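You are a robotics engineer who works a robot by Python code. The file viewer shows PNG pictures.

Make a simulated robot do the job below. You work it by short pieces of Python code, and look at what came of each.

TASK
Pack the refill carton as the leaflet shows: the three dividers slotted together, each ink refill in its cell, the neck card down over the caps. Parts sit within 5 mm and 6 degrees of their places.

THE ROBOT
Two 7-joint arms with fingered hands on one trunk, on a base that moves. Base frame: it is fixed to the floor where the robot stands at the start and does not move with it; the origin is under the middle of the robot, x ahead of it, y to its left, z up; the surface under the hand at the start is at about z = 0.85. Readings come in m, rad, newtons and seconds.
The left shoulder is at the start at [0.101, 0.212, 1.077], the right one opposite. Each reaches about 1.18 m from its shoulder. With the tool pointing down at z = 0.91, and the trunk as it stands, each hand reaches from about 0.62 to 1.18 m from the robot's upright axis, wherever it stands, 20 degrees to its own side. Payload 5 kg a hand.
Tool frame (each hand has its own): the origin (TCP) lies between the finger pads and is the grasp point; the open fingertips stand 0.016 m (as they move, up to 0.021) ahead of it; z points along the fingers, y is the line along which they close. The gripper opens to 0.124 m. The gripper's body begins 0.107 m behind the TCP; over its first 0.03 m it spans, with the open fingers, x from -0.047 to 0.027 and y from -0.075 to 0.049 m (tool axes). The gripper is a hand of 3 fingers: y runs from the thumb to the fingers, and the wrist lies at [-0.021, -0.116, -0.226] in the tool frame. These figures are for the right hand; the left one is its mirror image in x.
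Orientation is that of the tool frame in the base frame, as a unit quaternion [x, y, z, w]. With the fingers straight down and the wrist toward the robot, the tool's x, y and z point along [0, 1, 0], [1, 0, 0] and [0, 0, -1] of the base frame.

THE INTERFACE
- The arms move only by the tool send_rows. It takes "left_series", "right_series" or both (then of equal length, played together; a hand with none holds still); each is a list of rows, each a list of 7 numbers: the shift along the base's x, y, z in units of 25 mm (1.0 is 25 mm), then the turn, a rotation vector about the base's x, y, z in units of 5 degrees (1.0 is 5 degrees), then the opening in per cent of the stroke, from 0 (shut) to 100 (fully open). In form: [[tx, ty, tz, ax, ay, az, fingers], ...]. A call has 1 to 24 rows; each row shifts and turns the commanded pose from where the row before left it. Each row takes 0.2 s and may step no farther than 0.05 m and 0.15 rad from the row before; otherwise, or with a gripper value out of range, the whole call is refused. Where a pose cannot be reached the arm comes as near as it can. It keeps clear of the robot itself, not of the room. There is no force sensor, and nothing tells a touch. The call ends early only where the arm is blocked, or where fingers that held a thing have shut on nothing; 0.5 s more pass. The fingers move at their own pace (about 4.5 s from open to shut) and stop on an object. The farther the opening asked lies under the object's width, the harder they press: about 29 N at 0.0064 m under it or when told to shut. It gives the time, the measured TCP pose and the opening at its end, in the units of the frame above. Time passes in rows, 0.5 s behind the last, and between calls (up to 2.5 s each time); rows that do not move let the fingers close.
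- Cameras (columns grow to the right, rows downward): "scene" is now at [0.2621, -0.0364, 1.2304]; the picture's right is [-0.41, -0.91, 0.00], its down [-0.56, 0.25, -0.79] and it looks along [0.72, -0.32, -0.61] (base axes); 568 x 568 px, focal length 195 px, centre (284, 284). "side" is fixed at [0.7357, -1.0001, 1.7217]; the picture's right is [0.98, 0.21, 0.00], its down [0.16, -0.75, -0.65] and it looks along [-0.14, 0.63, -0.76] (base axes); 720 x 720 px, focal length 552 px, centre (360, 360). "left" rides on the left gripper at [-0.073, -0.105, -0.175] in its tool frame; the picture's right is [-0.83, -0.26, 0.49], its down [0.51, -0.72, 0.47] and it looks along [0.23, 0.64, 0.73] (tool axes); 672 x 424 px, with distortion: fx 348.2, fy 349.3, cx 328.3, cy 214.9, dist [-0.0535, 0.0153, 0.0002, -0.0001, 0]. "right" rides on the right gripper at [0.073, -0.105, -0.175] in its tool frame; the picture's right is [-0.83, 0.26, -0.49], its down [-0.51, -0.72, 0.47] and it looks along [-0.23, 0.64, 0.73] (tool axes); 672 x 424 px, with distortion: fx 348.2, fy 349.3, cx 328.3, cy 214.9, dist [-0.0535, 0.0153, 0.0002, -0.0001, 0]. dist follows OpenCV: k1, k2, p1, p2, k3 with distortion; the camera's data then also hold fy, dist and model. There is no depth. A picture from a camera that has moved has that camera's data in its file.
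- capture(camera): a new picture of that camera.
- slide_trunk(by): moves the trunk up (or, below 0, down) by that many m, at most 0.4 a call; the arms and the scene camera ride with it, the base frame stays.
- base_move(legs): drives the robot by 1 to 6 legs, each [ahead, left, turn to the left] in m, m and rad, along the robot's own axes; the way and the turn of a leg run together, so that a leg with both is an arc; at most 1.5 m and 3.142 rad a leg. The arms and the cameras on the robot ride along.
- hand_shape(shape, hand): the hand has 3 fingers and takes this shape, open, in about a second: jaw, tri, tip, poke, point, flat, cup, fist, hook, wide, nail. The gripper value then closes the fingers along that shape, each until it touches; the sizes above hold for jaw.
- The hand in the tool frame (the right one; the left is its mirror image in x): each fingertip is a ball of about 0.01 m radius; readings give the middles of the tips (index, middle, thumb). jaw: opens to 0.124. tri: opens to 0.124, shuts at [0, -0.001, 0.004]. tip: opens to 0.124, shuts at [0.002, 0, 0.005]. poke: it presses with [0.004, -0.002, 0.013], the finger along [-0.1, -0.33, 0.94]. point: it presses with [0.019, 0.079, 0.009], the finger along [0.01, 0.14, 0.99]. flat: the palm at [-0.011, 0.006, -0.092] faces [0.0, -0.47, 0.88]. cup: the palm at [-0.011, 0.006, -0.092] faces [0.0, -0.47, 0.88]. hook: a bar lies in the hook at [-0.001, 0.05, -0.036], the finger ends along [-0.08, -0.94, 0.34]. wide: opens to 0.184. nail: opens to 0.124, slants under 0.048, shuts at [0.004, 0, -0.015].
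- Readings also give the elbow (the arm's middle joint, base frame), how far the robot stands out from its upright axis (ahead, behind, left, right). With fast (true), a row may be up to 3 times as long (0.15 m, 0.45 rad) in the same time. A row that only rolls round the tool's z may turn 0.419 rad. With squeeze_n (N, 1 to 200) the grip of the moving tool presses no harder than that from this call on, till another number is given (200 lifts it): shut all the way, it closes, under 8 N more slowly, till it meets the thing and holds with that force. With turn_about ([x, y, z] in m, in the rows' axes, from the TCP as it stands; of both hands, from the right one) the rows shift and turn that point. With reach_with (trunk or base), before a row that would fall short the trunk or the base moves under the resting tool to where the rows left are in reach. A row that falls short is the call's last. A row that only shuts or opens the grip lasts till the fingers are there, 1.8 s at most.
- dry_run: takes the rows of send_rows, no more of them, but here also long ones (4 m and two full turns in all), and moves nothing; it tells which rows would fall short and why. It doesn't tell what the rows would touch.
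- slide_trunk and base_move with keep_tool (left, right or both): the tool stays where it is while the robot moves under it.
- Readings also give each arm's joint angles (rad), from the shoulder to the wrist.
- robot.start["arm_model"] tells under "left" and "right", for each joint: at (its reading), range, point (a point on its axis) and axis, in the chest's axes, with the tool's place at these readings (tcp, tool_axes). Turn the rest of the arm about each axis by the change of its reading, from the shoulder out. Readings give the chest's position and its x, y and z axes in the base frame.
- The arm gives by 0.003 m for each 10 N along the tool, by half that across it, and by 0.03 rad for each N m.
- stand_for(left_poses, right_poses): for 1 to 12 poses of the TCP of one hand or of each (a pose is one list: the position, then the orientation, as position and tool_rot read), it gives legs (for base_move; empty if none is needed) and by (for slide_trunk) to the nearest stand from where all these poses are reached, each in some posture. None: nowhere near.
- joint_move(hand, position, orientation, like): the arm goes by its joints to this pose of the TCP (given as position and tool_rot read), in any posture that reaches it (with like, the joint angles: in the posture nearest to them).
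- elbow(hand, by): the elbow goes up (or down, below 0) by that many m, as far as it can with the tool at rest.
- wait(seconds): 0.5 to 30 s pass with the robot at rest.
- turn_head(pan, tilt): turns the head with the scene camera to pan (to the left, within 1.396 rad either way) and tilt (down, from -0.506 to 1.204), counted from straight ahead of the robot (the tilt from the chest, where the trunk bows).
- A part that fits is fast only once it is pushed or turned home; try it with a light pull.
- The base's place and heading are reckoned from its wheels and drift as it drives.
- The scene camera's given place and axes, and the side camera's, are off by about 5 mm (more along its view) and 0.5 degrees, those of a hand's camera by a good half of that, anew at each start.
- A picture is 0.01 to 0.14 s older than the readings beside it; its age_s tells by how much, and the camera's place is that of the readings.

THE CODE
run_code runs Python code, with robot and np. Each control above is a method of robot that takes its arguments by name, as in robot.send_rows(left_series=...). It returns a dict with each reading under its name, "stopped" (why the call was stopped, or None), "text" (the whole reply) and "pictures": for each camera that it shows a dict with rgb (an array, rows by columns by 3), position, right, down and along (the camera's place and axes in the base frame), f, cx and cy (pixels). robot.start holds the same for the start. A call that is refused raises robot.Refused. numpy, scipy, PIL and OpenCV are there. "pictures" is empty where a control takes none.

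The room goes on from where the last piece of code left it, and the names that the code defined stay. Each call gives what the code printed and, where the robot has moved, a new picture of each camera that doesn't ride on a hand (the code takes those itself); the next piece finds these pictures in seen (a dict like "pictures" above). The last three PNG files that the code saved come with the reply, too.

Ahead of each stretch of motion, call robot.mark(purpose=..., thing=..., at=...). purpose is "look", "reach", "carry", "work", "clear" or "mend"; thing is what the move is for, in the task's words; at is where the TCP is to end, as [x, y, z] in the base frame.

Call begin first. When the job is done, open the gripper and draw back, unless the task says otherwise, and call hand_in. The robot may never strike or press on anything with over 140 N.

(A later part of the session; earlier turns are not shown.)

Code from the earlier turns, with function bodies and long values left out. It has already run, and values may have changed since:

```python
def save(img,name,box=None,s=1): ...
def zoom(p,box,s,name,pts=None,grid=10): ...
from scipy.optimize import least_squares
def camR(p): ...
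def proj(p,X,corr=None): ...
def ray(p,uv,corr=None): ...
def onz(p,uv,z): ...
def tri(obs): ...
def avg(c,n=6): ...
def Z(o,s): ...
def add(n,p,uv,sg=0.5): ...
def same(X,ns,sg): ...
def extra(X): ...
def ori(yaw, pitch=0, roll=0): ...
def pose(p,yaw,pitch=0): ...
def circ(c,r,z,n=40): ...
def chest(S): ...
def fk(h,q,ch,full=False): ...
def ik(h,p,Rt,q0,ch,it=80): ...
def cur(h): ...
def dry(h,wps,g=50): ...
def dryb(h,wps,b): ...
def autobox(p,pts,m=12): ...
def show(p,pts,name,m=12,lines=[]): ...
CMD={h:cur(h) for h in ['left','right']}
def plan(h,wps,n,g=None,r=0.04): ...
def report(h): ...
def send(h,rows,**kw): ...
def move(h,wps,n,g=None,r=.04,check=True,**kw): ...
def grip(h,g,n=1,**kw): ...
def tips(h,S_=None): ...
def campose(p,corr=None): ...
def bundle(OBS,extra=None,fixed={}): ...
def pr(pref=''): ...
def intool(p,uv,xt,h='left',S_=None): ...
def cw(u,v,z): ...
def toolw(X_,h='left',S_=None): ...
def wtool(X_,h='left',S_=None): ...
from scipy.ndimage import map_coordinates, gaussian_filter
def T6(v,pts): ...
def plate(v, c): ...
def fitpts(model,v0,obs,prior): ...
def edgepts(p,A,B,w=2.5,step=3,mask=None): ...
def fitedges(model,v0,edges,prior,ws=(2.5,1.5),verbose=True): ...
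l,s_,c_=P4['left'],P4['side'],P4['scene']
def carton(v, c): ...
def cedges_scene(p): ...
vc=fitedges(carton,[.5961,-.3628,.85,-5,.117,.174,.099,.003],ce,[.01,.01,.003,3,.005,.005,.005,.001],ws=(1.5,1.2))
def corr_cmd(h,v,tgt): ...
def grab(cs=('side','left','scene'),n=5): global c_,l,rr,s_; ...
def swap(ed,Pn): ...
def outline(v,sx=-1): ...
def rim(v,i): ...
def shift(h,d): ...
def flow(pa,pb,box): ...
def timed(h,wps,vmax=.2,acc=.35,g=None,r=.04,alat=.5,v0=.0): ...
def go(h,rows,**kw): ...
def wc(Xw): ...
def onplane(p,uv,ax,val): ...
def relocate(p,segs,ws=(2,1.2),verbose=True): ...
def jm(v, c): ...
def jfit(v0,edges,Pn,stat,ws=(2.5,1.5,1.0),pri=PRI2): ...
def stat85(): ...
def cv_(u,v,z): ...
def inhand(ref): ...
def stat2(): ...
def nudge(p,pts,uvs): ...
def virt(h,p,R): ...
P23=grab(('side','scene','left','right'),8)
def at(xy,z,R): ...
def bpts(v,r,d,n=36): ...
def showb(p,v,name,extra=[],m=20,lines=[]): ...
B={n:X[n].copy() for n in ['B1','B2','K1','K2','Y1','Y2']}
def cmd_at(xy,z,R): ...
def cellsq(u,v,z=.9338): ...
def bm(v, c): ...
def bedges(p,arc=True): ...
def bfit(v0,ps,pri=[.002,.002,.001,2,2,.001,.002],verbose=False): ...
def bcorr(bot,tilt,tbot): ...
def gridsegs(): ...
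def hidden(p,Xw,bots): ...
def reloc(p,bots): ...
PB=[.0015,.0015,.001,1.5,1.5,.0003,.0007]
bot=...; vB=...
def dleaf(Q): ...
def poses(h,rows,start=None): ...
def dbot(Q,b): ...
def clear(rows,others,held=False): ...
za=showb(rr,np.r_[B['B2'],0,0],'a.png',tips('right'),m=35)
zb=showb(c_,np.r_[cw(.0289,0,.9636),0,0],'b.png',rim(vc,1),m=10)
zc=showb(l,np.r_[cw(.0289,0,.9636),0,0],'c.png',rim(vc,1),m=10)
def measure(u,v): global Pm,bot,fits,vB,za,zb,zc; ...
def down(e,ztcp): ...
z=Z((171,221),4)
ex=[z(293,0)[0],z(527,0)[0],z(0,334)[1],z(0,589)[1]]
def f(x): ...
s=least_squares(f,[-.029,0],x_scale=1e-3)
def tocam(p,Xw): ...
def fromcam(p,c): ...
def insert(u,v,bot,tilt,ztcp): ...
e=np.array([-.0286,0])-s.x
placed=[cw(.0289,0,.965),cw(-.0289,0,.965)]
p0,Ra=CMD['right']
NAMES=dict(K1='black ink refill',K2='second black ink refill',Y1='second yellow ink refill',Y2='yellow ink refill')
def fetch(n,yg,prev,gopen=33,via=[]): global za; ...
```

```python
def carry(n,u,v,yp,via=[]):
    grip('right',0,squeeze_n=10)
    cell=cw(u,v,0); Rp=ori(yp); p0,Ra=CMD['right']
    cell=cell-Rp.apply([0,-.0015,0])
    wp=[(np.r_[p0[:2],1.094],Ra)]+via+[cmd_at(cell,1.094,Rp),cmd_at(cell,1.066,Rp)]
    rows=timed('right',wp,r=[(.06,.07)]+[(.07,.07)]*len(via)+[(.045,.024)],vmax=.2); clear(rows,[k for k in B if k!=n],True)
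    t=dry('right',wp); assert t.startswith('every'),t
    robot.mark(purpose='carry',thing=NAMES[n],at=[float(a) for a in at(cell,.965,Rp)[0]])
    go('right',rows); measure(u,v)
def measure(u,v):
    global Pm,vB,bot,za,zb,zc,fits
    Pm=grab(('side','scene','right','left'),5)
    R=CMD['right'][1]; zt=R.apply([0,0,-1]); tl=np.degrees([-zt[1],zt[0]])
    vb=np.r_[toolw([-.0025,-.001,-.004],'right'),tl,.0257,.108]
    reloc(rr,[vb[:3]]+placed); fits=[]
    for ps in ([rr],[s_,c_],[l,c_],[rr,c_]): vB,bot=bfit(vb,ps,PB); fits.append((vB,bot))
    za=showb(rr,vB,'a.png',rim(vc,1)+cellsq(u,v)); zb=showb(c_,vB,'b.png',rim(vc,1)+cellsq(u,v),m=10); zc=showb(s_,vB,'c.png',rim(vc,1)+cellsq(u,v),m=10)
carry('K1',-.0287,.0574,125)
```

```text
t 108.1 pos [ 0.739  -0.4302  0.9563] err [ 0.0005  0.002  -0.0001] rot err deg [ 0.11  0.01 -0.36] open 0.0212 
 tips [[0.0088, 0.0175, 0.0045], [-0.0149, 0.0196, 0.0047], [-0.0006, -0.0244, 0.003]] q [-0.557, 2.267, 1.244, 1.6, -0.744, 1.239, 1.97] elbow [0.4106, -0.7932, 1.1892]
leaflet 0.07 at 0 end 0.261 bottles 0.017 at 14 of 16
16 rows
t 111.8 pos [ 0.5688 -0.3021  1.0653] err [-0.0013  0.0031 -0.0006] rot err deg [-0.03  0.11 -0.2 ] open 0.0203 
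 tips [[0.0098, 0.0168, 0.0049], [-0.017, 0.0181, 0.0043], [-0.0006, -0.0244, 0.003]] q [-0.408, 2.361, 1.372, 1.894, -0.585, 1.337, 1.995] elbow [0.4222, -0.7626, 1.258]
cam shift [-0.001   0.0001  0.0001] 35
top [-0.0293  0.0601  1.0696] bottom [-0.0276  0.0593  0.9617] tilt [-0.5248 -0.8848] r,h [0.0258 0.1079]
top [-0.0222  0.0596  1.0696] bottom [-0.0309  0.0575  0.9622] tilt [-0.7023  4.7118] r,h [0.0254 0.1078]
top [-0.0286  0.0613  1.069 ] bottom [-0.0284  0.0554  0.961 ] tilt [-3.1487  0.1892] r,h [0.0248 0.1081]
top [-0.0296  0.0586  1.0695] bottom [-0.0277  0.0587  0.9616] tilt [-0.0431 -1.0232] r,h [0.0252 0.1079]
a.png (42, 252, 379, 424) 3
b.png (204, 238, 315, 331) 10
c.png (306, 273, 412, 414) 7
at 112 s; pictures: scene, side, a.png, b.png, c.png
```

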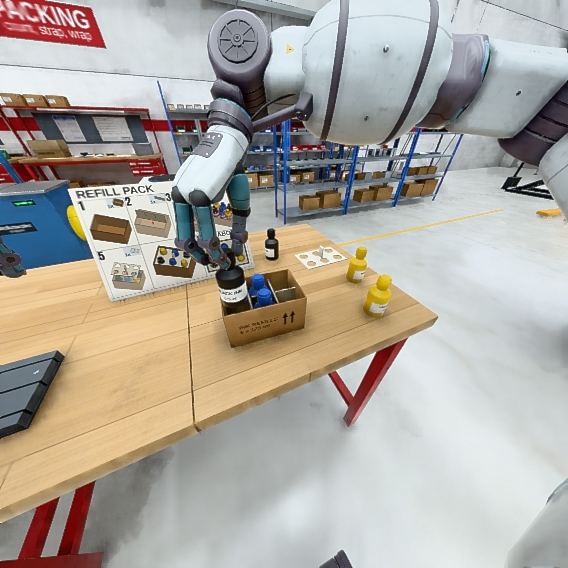

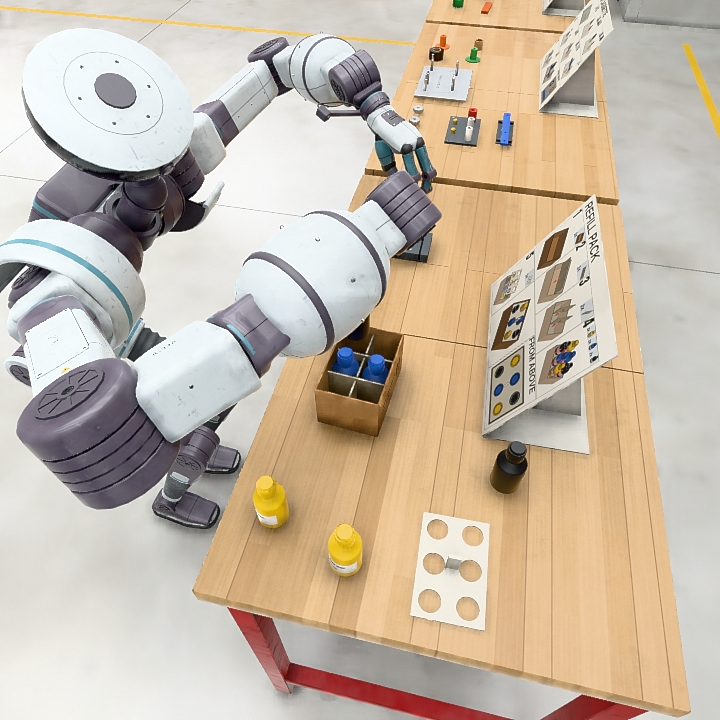

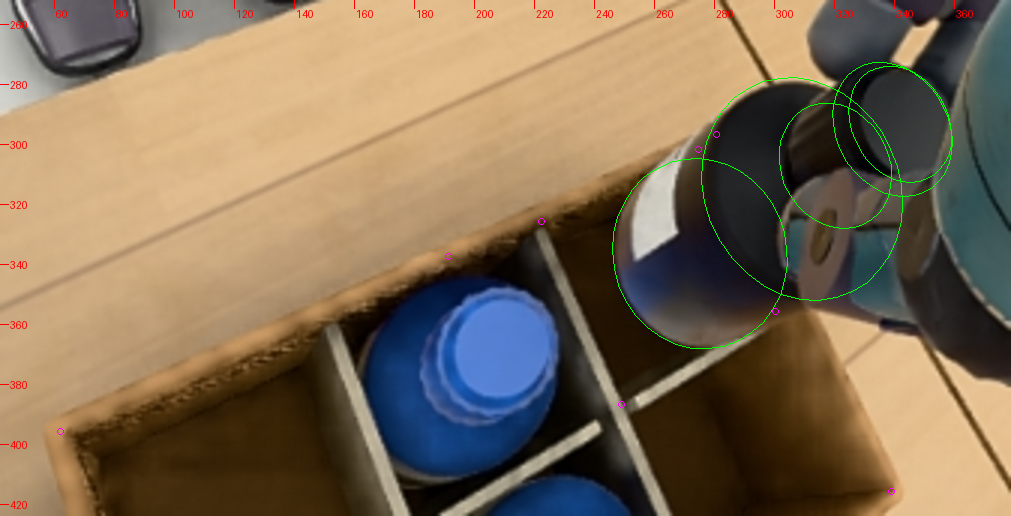

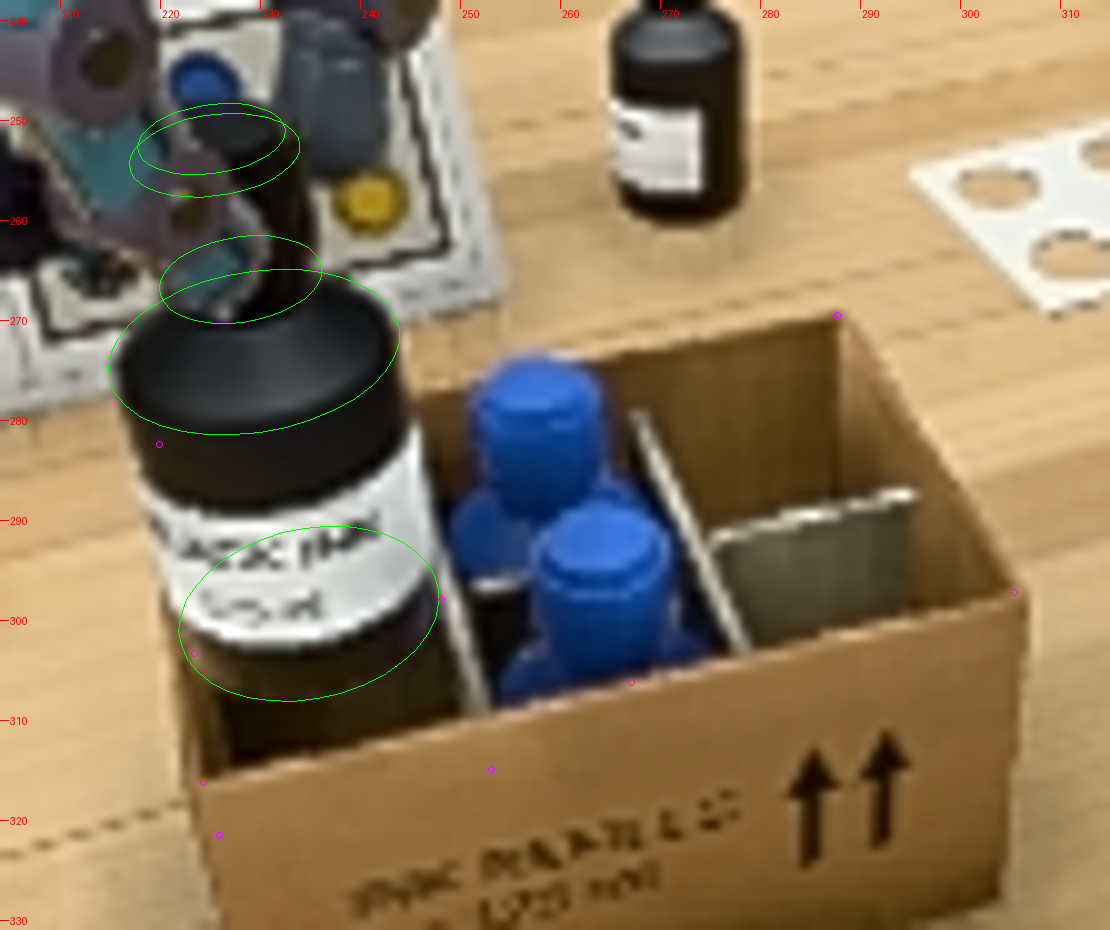

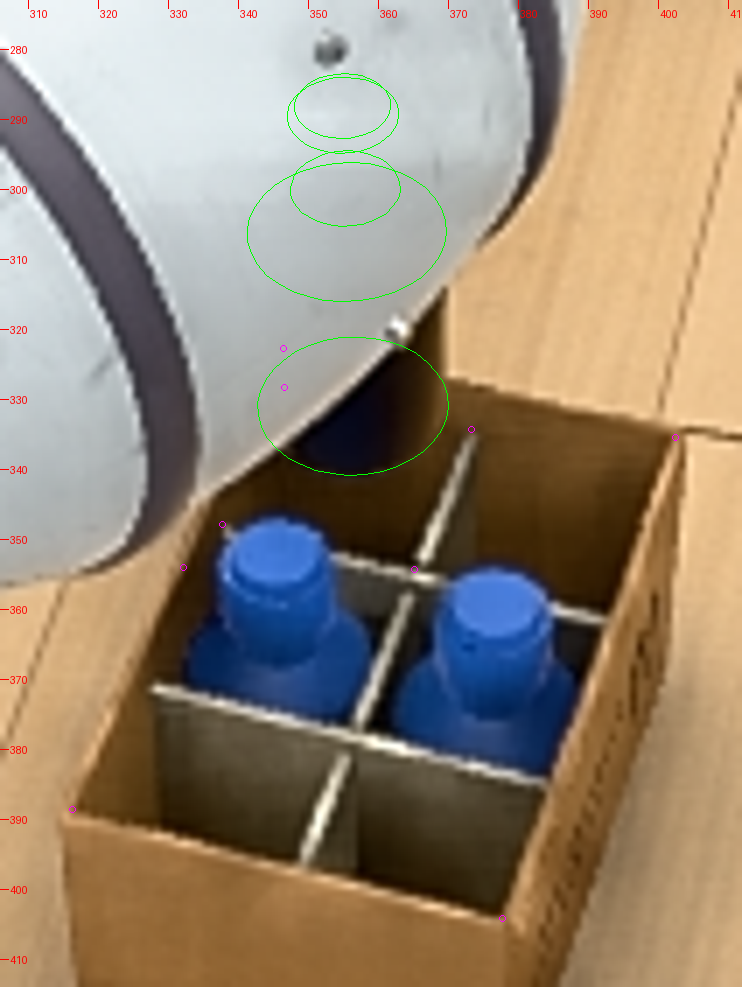

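```python
def reloc(p,bots):
    g=gaussian_filter(p['rgb'].astype(float)[...,:2].mean(2),.9); H,W=g.shape
    pts=[cw(.0002,t,.9338) for t in np.r_[np.arange(-.08,-.037,.002),np.arange(-.02,.021,.002),np.arange(.038,.081,.002)]]+[cw(t,vv,.9338) for vv in (-.0287,.0289) for t in np.arange(-.05,.051,.002)]
    pts=np.array([q for q in pts if not hidden(p,q,bots)]); u=proj(p,pts); pts=pts[(u[:,0]>6)&(u[:,0]<W-6)&(u[:,1]>6)&(u[:,1]<H-6)]
    if p['name']=='right': u=proj(p,pts); pts=pts[~((u[:,0]>298)&(u[:,1]<385))]
    best=None; ds=np.arange(-.004,.00401,.0002)
    sc_=np.array([[map_coordinates(g,(proj(p,pts-[a,b,0])-.5).T[::-1],order=3,prefilter=False).mean() for b in ds] for a in ds])
    i,j=np.unravel_index(sc_.argmax(),sc_.shape); d=np.array([ds[i],ds[j],0])
    p['position']=np.array(p['position'])+d; print('cam shift',d,len(pts)); return d
d=reloc(rr,[vB[:3]]+placed)
b0=(fits[0][1]+fits[3][1])/2+d; print(wc(b0))
insert(-.0287,.0572,b0,[0,-.3],.965)
```

```text
cam shift [0.     0.0002 0.    ] 83
[-0.0276  0.0592  0.9617]
t 112.9 pos [ 0.5679 -0.3055  1.044 ] err [-0.0015  0.0015  0.0007] rot err deg [-0.03 -0.19 -0.2 ] open 0.0203 
 tips [[0.0098, 0.0168, 0.0049], [-0.017, 0.0181, 0.0043], [-0.0006, -0.0244, 0.003]] q [-0.431, 2.349, 1.36, 1.916, -0.607, 1.311, 1.988] elbow [0.4209, -0.7638, 1.2443]
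cam shift [-0.0008  0.0008  0.    ] 80
in hand (array([0.02, 0.03]), 0.998)
error [-0.0008  0.    ] 0.9395918371632569
t 115.0 pos [ 0.5683 -0.3054  0.9648] err [-0.0005  0.0016 -0.0002] rot err deg [-0.18 -0.12 -0.2 ] open 0.0204 
 tips [[0.0098, 0.0168, 0.0049], [-0.017, 0.0181, 0.0043], [-0.0006, -0.0244, 0.003]] q [-0.517, 2.335, 1.306, 1.976, -0.698, 1.215, 1.953] elbow [0.4308, -0.7705, 1.2131]
in hand (array([0.11, 0.34]), 0.991) carton (array([0.17, 0.14]), 0.995) (array([ 0.14, -0.02]), 0.991)
a.png (28, 231, 441, 424) 2
b.png (205, 255, 319, 354) 10
c.png (511, 36, 672, 234) 5
at 115 s; pictures: scene, side, a.png, b.png, c.png
```

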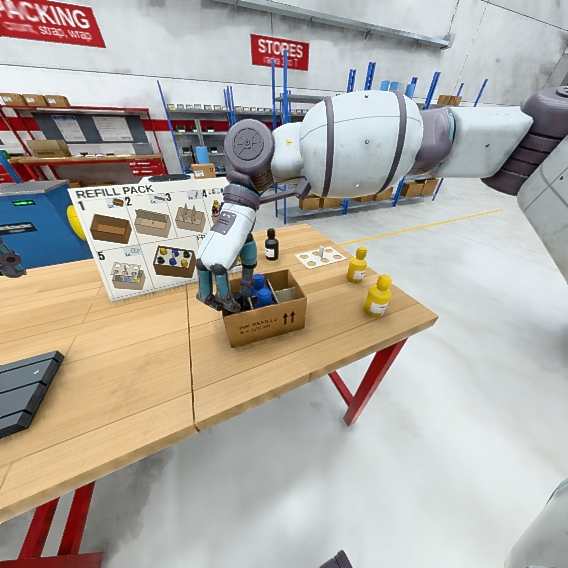

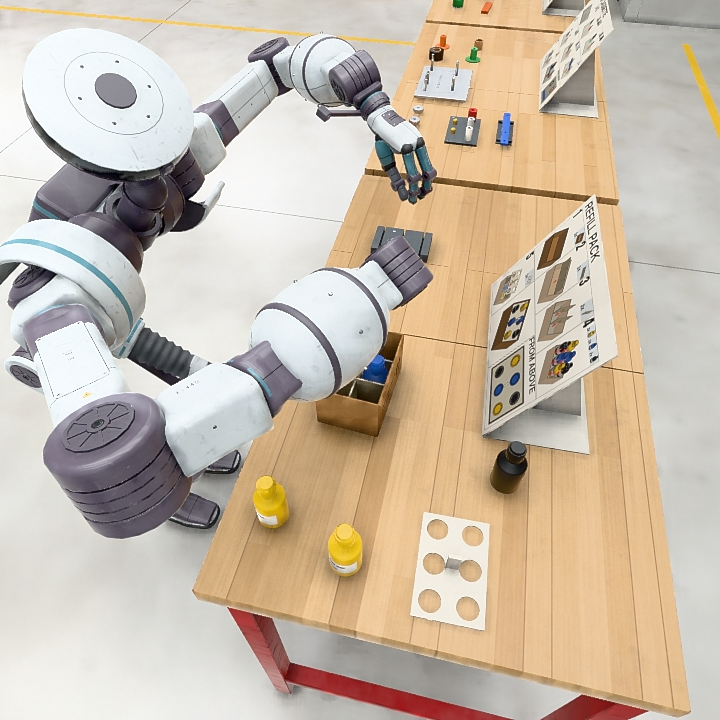

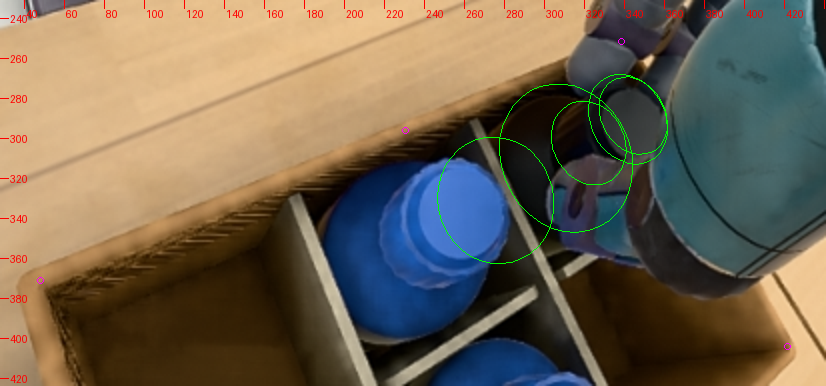

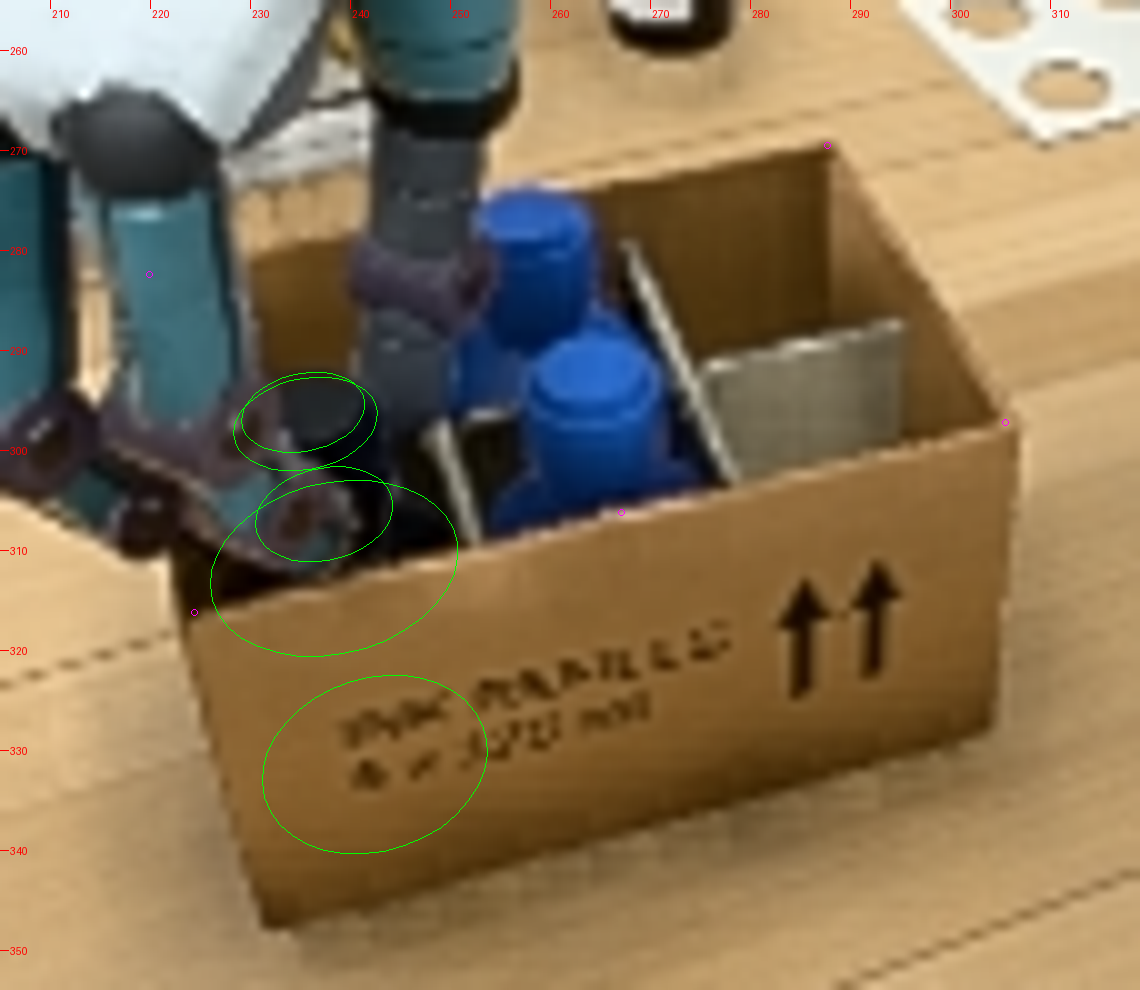

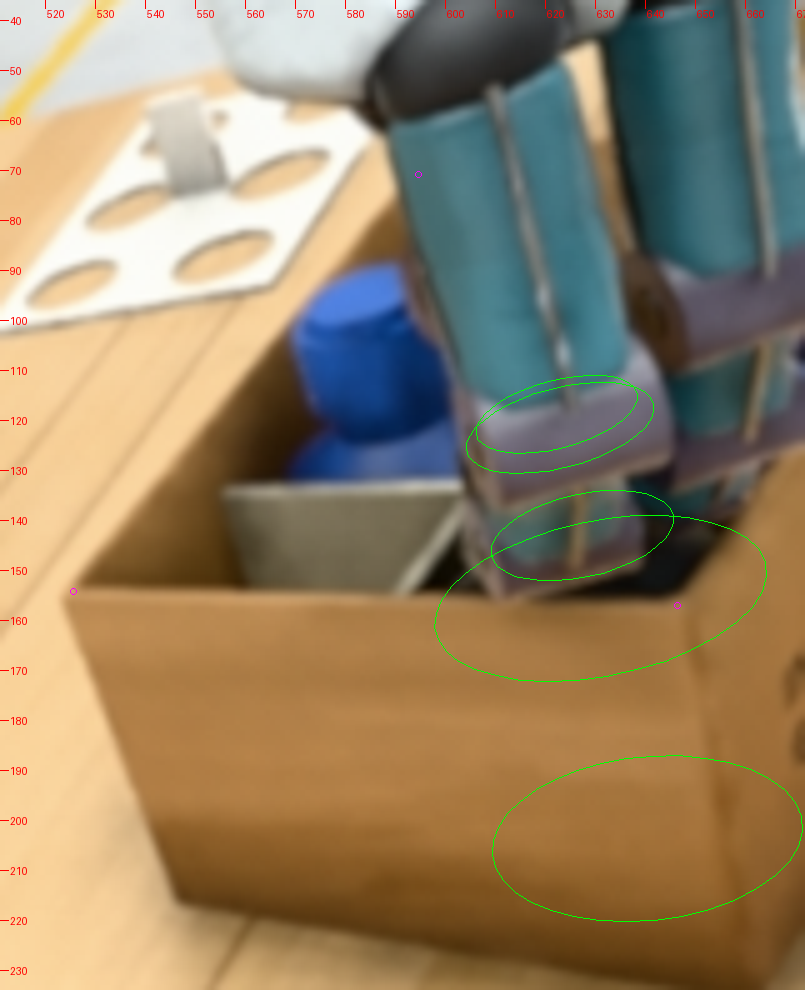

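```python
B['K1']=cw(-.0287,.0572,.965); placed.append(B['K1'])
_clear=clear
def clear(rows,others,held=False):
    if held: _clear(rows,others,held)
fetch('Y2',105,NAMES['K1'],gopen=31)
```

```text
t 116.7 pos [ 0.5684 -0.3047  0.9659] err [-0.0004  0.0023  0.0009] rot err deg [-0.03 -0.19 -0.2 ] open 0.0403 
 tips [[0.0075, 0.0319, 0.0047], [-0.0162, 0.0292, 0.0046], [0.0, -0.0317, 0.0037]] q [-0.518, 2.334, 1.307, 1.976, -0.696, 1.215, 1.951] elbow [0.4308, -0.7705, 1.2131]
18 rows
t 120.7 pos [ 0.6387 -0.6917  0.9577] err [-0.0013  0.0002  0.0013] rot err deg [-0.21 -0.14  0.29] open 0.0472 
 tips [[0.0083, 0.0332, 0.0042], [-0.016, 0.0355, 0.0043], [0.0005, -0.0347, 0.0022]] q [-0.468, 1.866, 1.21, 1.602, -0.796, 1.609, 1.653] elbow [0.26, -0.8959, 1.1408]
a.png (212, 208, 399, 396) 5
cap in tool [-0.0039  0.0012 -0.0029]
b.png box (203, 253, 321, 332) scale 9
c.png box (509, 34, 672, 173) scale 7
carton (array([0.5 , 0.65]), 0.996) (array([0.17, 0.14]), 0.983)
at 121 s; pictures: scene, side, a.png, b.png, c.png
```

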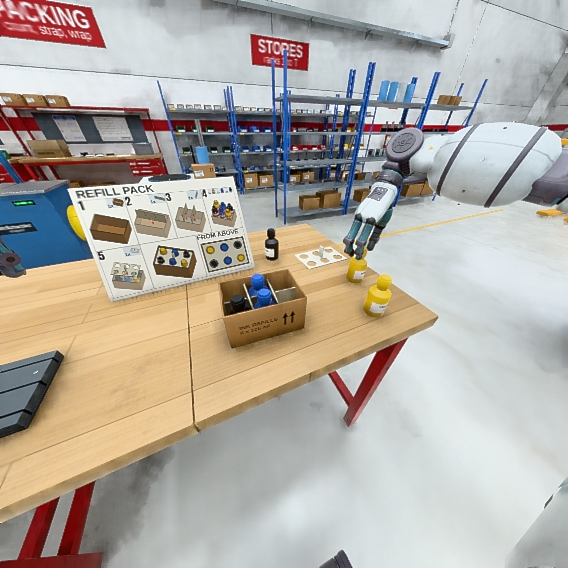

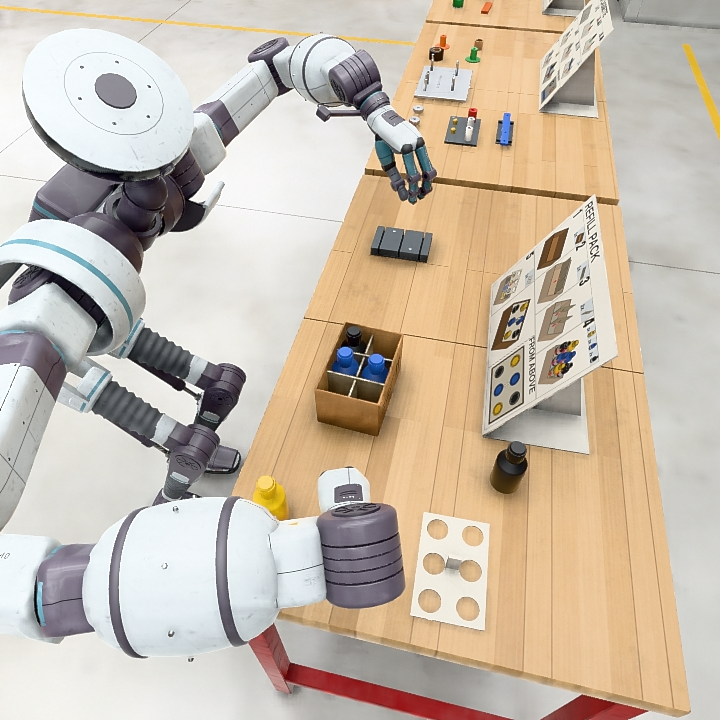

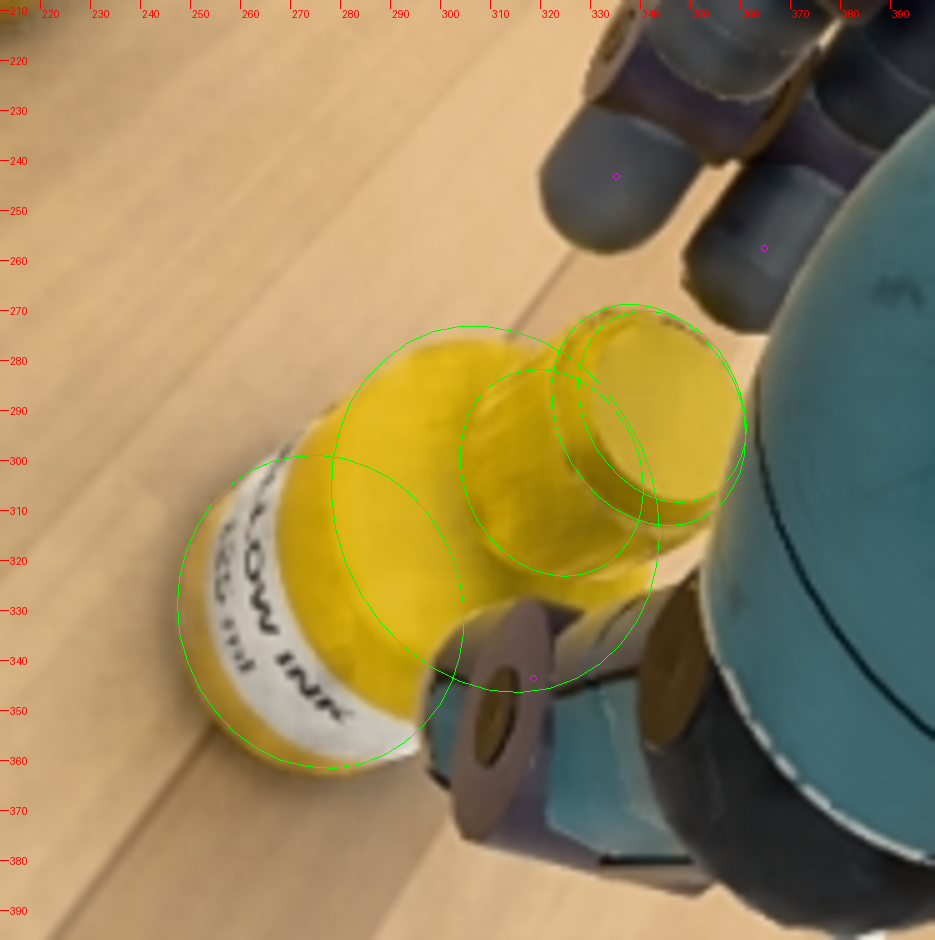

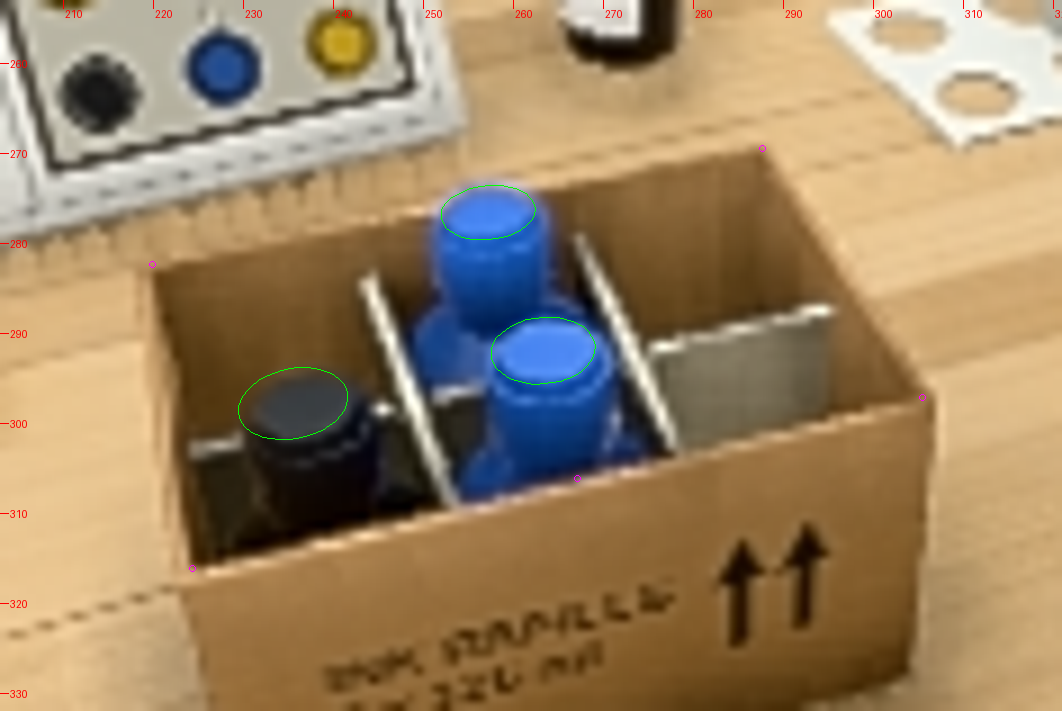

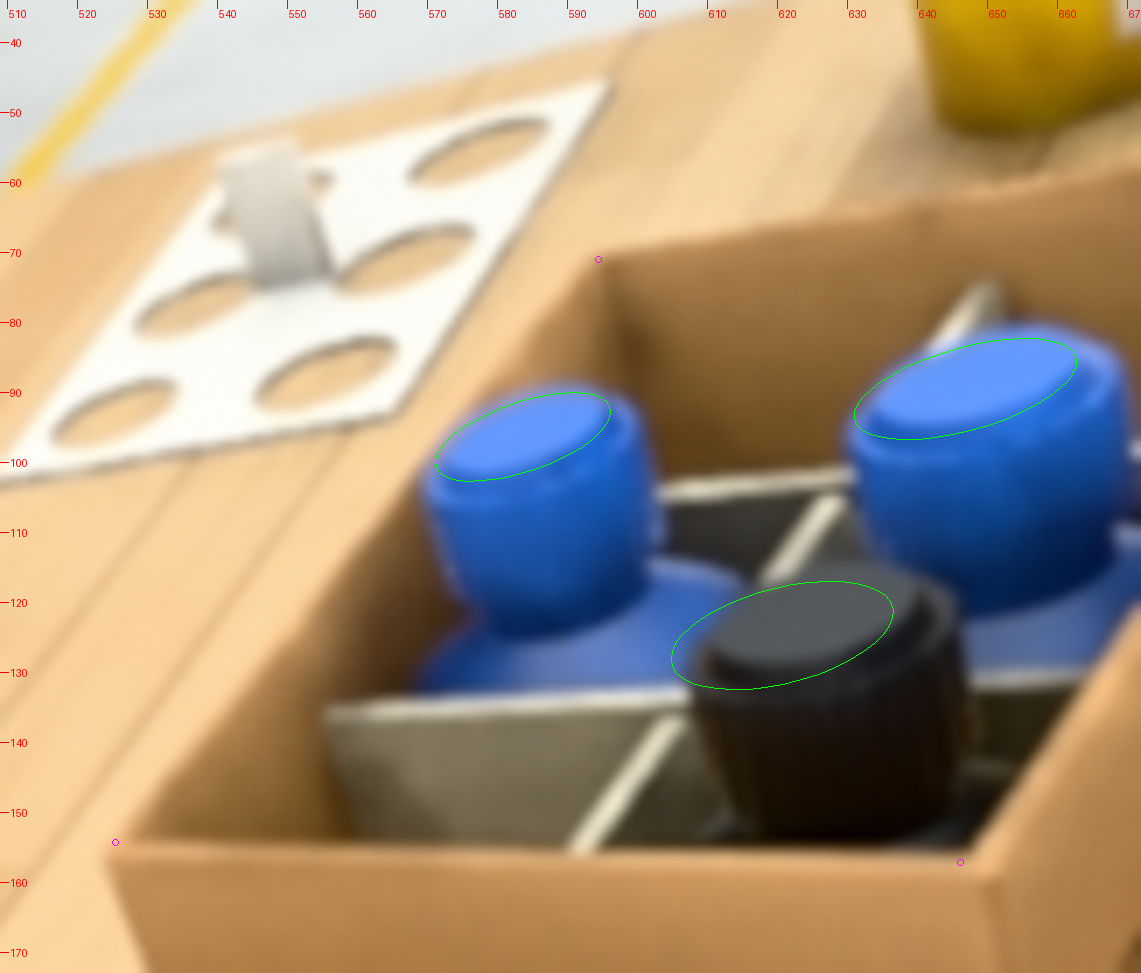

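```python
GR=dict(L=[.0002,0],P=[.0289,0],M=[-.0287,0])   # offset, slope
def gline(k,o,s):
    if k=='L': return np.array([cw(o+s*t,t,.9338) for t in np.r_[np.arange(-.08,-.037,.002),np.arange(-.02,.021,.002),np.arange(.038,.081,.002)]])
    return np.array([cw(t,o+s*t,.9338) for t in np.arange(-.052,.0521,.002)])
def gridfit(p,bots):
    g=gaussian_filter(p['rgb'].astype(float)[...,:2].mean(2),.7); H,W=g.shape; out={}
    for k,(o,s) in GR.items():
        q=gline(k,o,s); u=proj(p,q); m=np.array([not hidden(p,x,bots) for x in q])&(u[:,0]<W-4)&(u[:,1]<H-4)
        if m.sum()<6: continue
        d1=gline(k,o+1,s)-q; d2=gline(k,o,s+1)-q
        best=max((map_coordinates(g,(proj(p,(q+a*d1+b*d2)[m])-.5).T[::-1],order=3,prefilter=False).mean(),a,b) for a in np.arange(-.003,.0031,.0002) for b in np.arange(-.06,.061,.005))
        out[k]=(round(float(o+best[1]),4),round(float(s+best[2]),3),int(m.sum()))
    return out
for c,p in (('side',s_),('scene',c_),('left',l)): print(c,'before',gridfit(P23[c],placed),'\n   now',gridfit(p,placed))
print('carton side',flow(P23['side'],s_,(310,395,385,440)),flow(P23['side'],s_,(380,325,412,400)))
show(s_,rim(vc,1),'a.png',m=10,lines=[gline(k,*GR[k]) for k in GR])
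```

```text
side before {'L': (-0.0002, -0.005, 60), 'P': (0.0279, -0.0, 16), 'M': (-0.0295, -0.01, 52)} 
   now {'L': (-0.0008, -0.015, 60), 'P': (0.0285, 0.045, 16), 'M': (-0.0291, 0.005, 52)}
scene before {'L': (-0.0012, -0.0, 27), 'P': (0.0287, 0.005, 46), 'M': (-0.0289, -0.005, 46)} 
   now {'L': (-0.0014, 0.005, 27), 'P': (0.0287, 0.045, 46), 'M': (-0.0289, -0.0, 46)}
left before {'L': (0.0002, -0.01, 18), 'P': (0.0275, 0.005, 26), 'M': (-0.0297, -0.0, 9)} 
   now {'L': (-0.0006, -0.015, 18), 'P': (0.0277, 0.06, 26), 'M': (-0.0297, 0.01, 9)}
carton side (array([-0.13, -0.5 ]), 0.972) (array([-0.28, -0.72]), 0.927)
a.png box (306, 312, 412, 414) scale 9
at 121 s; pictures: a.png
```

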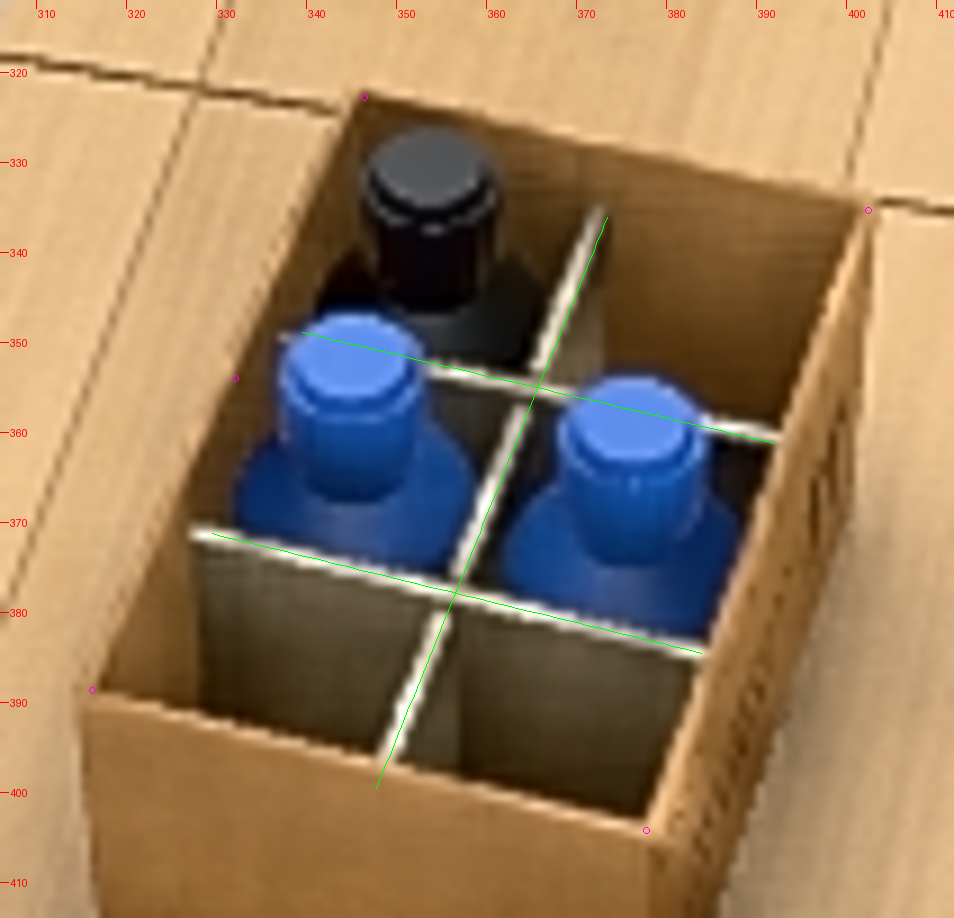

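```python
CC=cw(-.0005,.0008,0); vc[:2]=CC[:2]
GR=dict(L=[.0002,-.005],P=[.0285,.045],M=[-.0291,.008])
PREF={'side':s_,'scene':c_,'left':l}
def reloc(p,bots):
    g=gaussian_filter(p['rgb'].astype(float).min(2),.9); H,W=g.shape
    pts=np.concatenate([gline(k,*GR[k]) for k in GR])
    pts=np.array([q for q in pts if not hidden(p,q,bots)]); u=proj(p,pts); pts=pts[(u[:,0]>6)&(u[:,0]<W-6)&(u[:,1]>6)&(u[:,1]<H-6)]
    if p['name']=='right': u=proj(p,pts); pts=pts[~((u[:,0]>298)&(u[:,1]<385))]
    ds=np.arange(-.004,.00401,.0002)
    sc_=np.array([[map_coordinates(g,(proj(p,pts-[a,b,0])-.5).T[::-1],order=3,prefilter=False).mean() for b in ds] for a in ds])
    i,j=np.unravel_index(sc_.argmax(),sc_.shape); d=np.array([ds[i],ds[j],0])
    p['position']=np.array(p['position'])+d; print('cam shift',d,len(pts)); return d
ERR=np.array([-.0006,.002,.0001])
carry('Y2',.0289,.0579,125)
```

```text
t 122.4 pos [ 0.6384 -0.6921  0.9545] err [-0.0016 -0.0002 -0.0019] rot err deg [-0.21 -0.14  0.29] open 0.0209 
 tips [[0.0094, 0.0187, 0.0052], [-0.0159, 0.0197, 0.0049], [-0.0003, -0.022, 0.0032]] q [-0.468, 1.866, 1.208, 1.602, -0.796, 1.607, 1.651] elbow [0.26, -0.8959, 1.1408]
leaflet 0.21 at 18 end 0.21 bottles 0.017 at 17 of 19
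19 rows
t 126.6 pos [ 0.6276 -0.3083  1.0657] err [ 0.0005  0.0015 -0.0002] rot err deg [-0.18 -0.18  0.28] open 0.0209 
 tips [[0.0094, 0.0187, 0.0052], [-0.0159, 0.0197, 0.0049], [-0.0003, -0.022, 0.0032]] q [-0.445, 2.417, 1.368, 1.738, -0.597, 1.403, 1.915] elbow [0.4385, -0.7414, 1.2479]
cam shift [-0.0002  0.0004  0.    ] 151
top [0.0289 0.0594 1.07  ] bottom [0.0311 0.0596 0.9621] tilt [ 0.0161 -1.1489] r,h [0.0257 0.1079]
top [0.0282 0.0597 1.0696] bottom [0.0309 0.059  0.9616] tilt [-0.4818 -1.3789] r,h [0.0257 0.108 ]
top [0.0292 0.0613 1.0694] bottom [0.0294 0.0585 0.9613] tilt [-1.5186  0.0394] r,h [0.0251 0.1081]
top [0.0289 0.0585 1.0694] bottom [0.0311 0.0598 0.9613] tilt [ 0.5972 -1.2365] r,h [0.0256 0.1081]
a.png (18, 219, 378, 424) 3
b.png (202, 225, 315, 326) 9
c.png (306, 279, 412, 413) 7
at 127 s; pictures: scene, side, a.png, b.png, c.png
```

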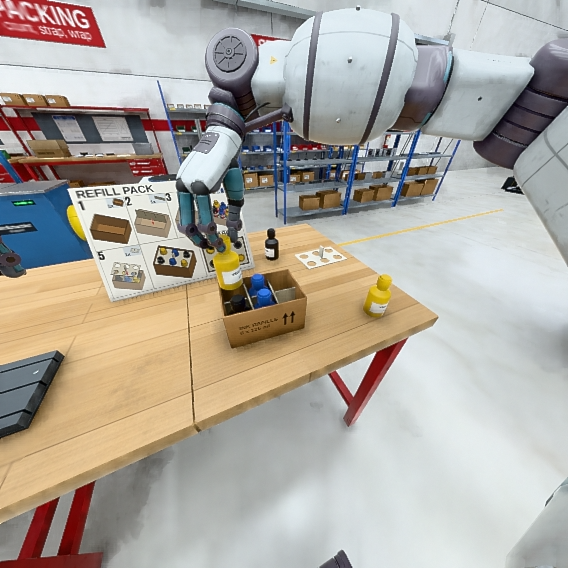

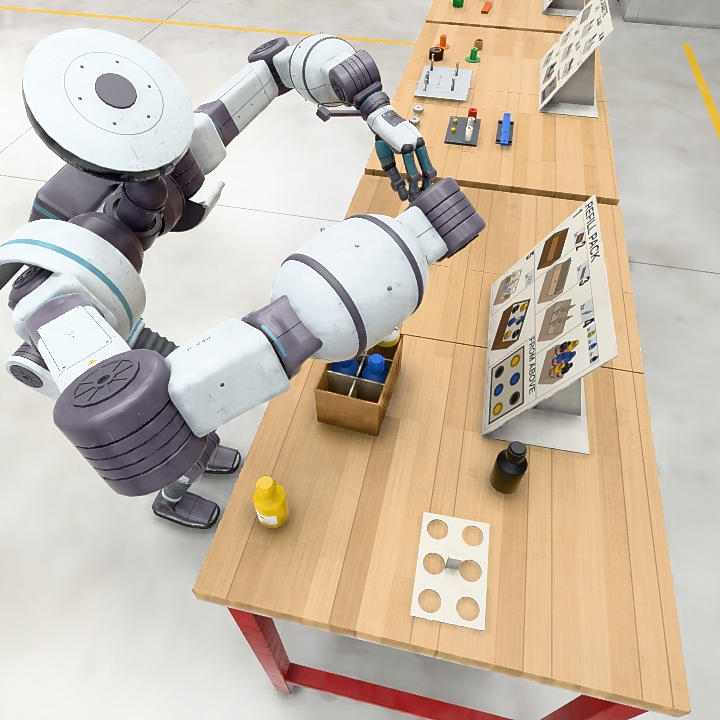

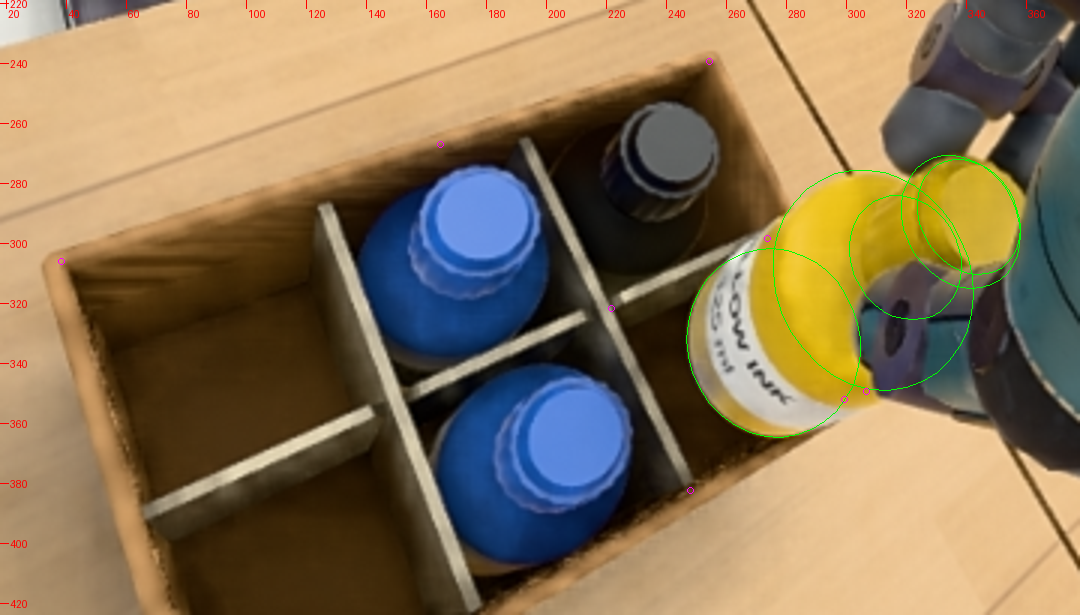

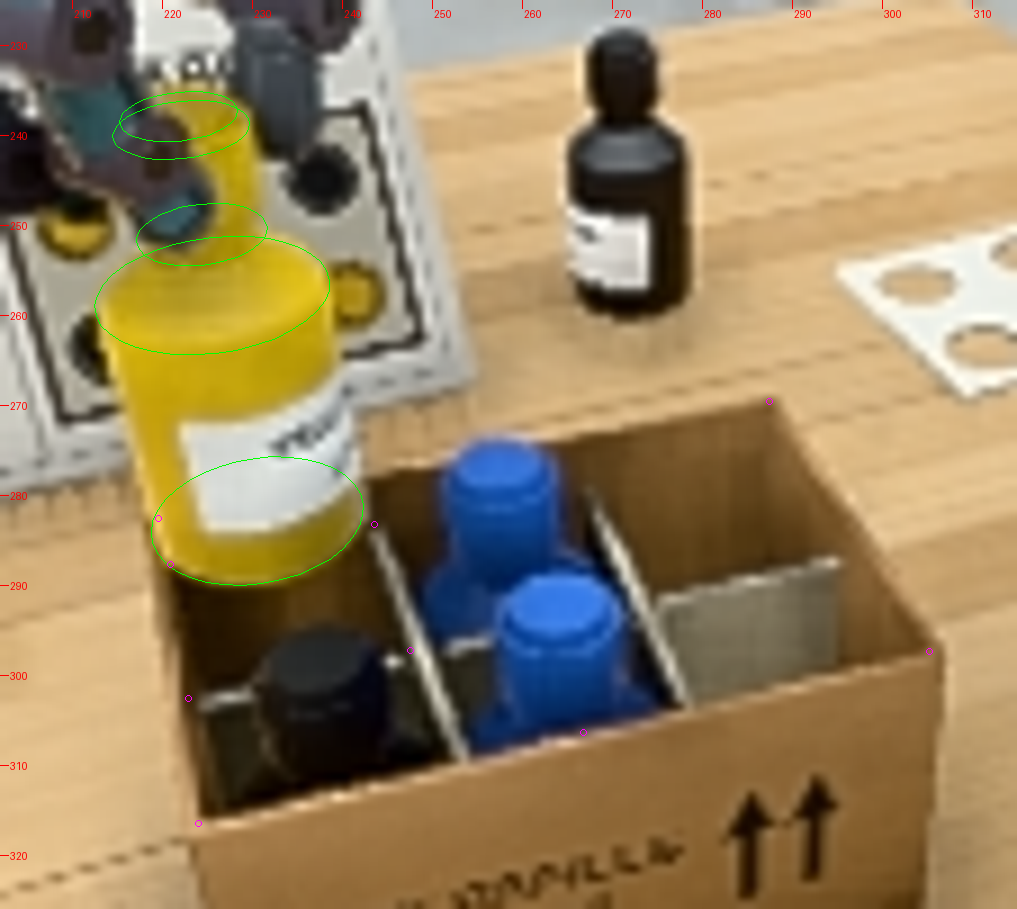

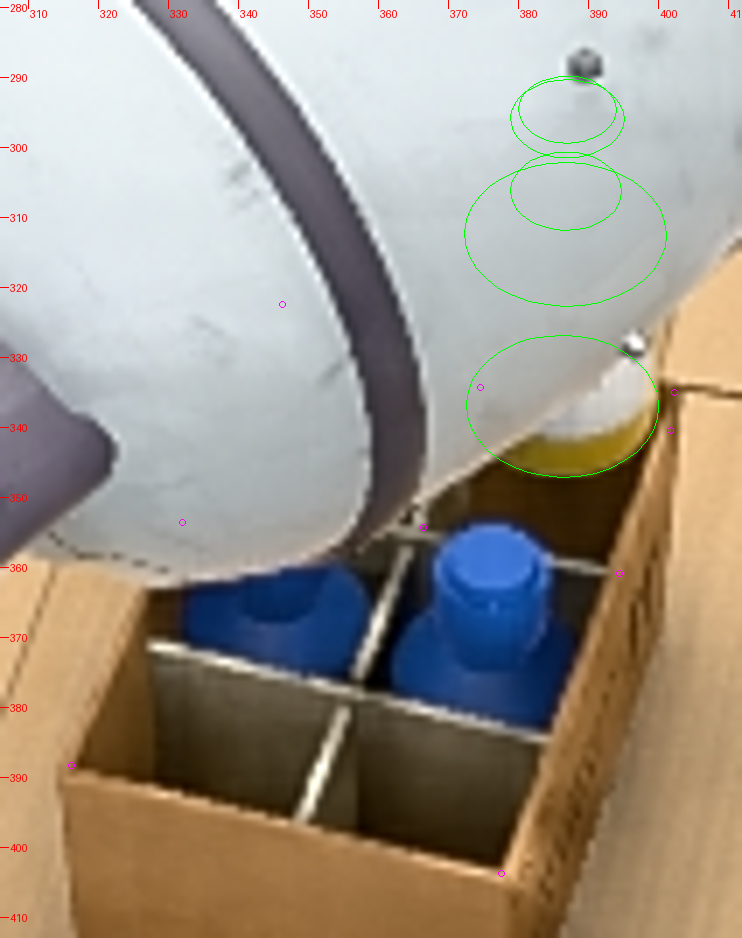

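```python
insert(.0286,.0579,cw(.031,.0595,.9616),[0,-.7],.965)
```

```text
t 127.9 pos [ 0.626  -0.3089  1.0442] err [0.0002 0.0022 0.0009] rot err deg [ 0.16 -0.05  0.17] open 0.0209 
 tips [[0.0094, 0.0187, 0.0052], [-0.0159, 0.0197, 0.0049], [-0.0003, -0.022, 0.0032]] q [-0.478, 2.405, 1.365, 1.758, -0.609, 1.382, 1.909] elbow [0.4417, -0.7459, 1.2355]
cam shift [0.    0.001 0.   ] 145
in hand (array([ 0.03, -0.15]), 0.964)
error [ 0.0012 -0.0015] 0.9363803164046776
t 129.9 pos [ 0.6258 -0.31    0.9654] err [-0.0009  0.0024  0.0004] rot err deg [ 0.27 -0.02  0.16] open 0.0209 
 tips [[0.0094, 0.0187, 0.0052], [-0.0159, 0.0197, 0.0049], [-0.0003, -0.022, 0.0032]] q [-0.55, 2.388, 1.307, 1.812, -0.675, 1.286, 1.862] elbow [0.4484, -0.7483, 1.2071]
in hand (array([0.14, 0.27]), 0.933) carton (array([0.52, 0.84]), 0.995) (array([0.16, 0.17]), 0.979)
a.png (0, 165, 396, 424) 2
b.png (205, 255, 319, 335) 10
c.png (511, 36, 672, 225) 5
at 130 s; pictures: scene, side, a.png, b.png, c.png
```

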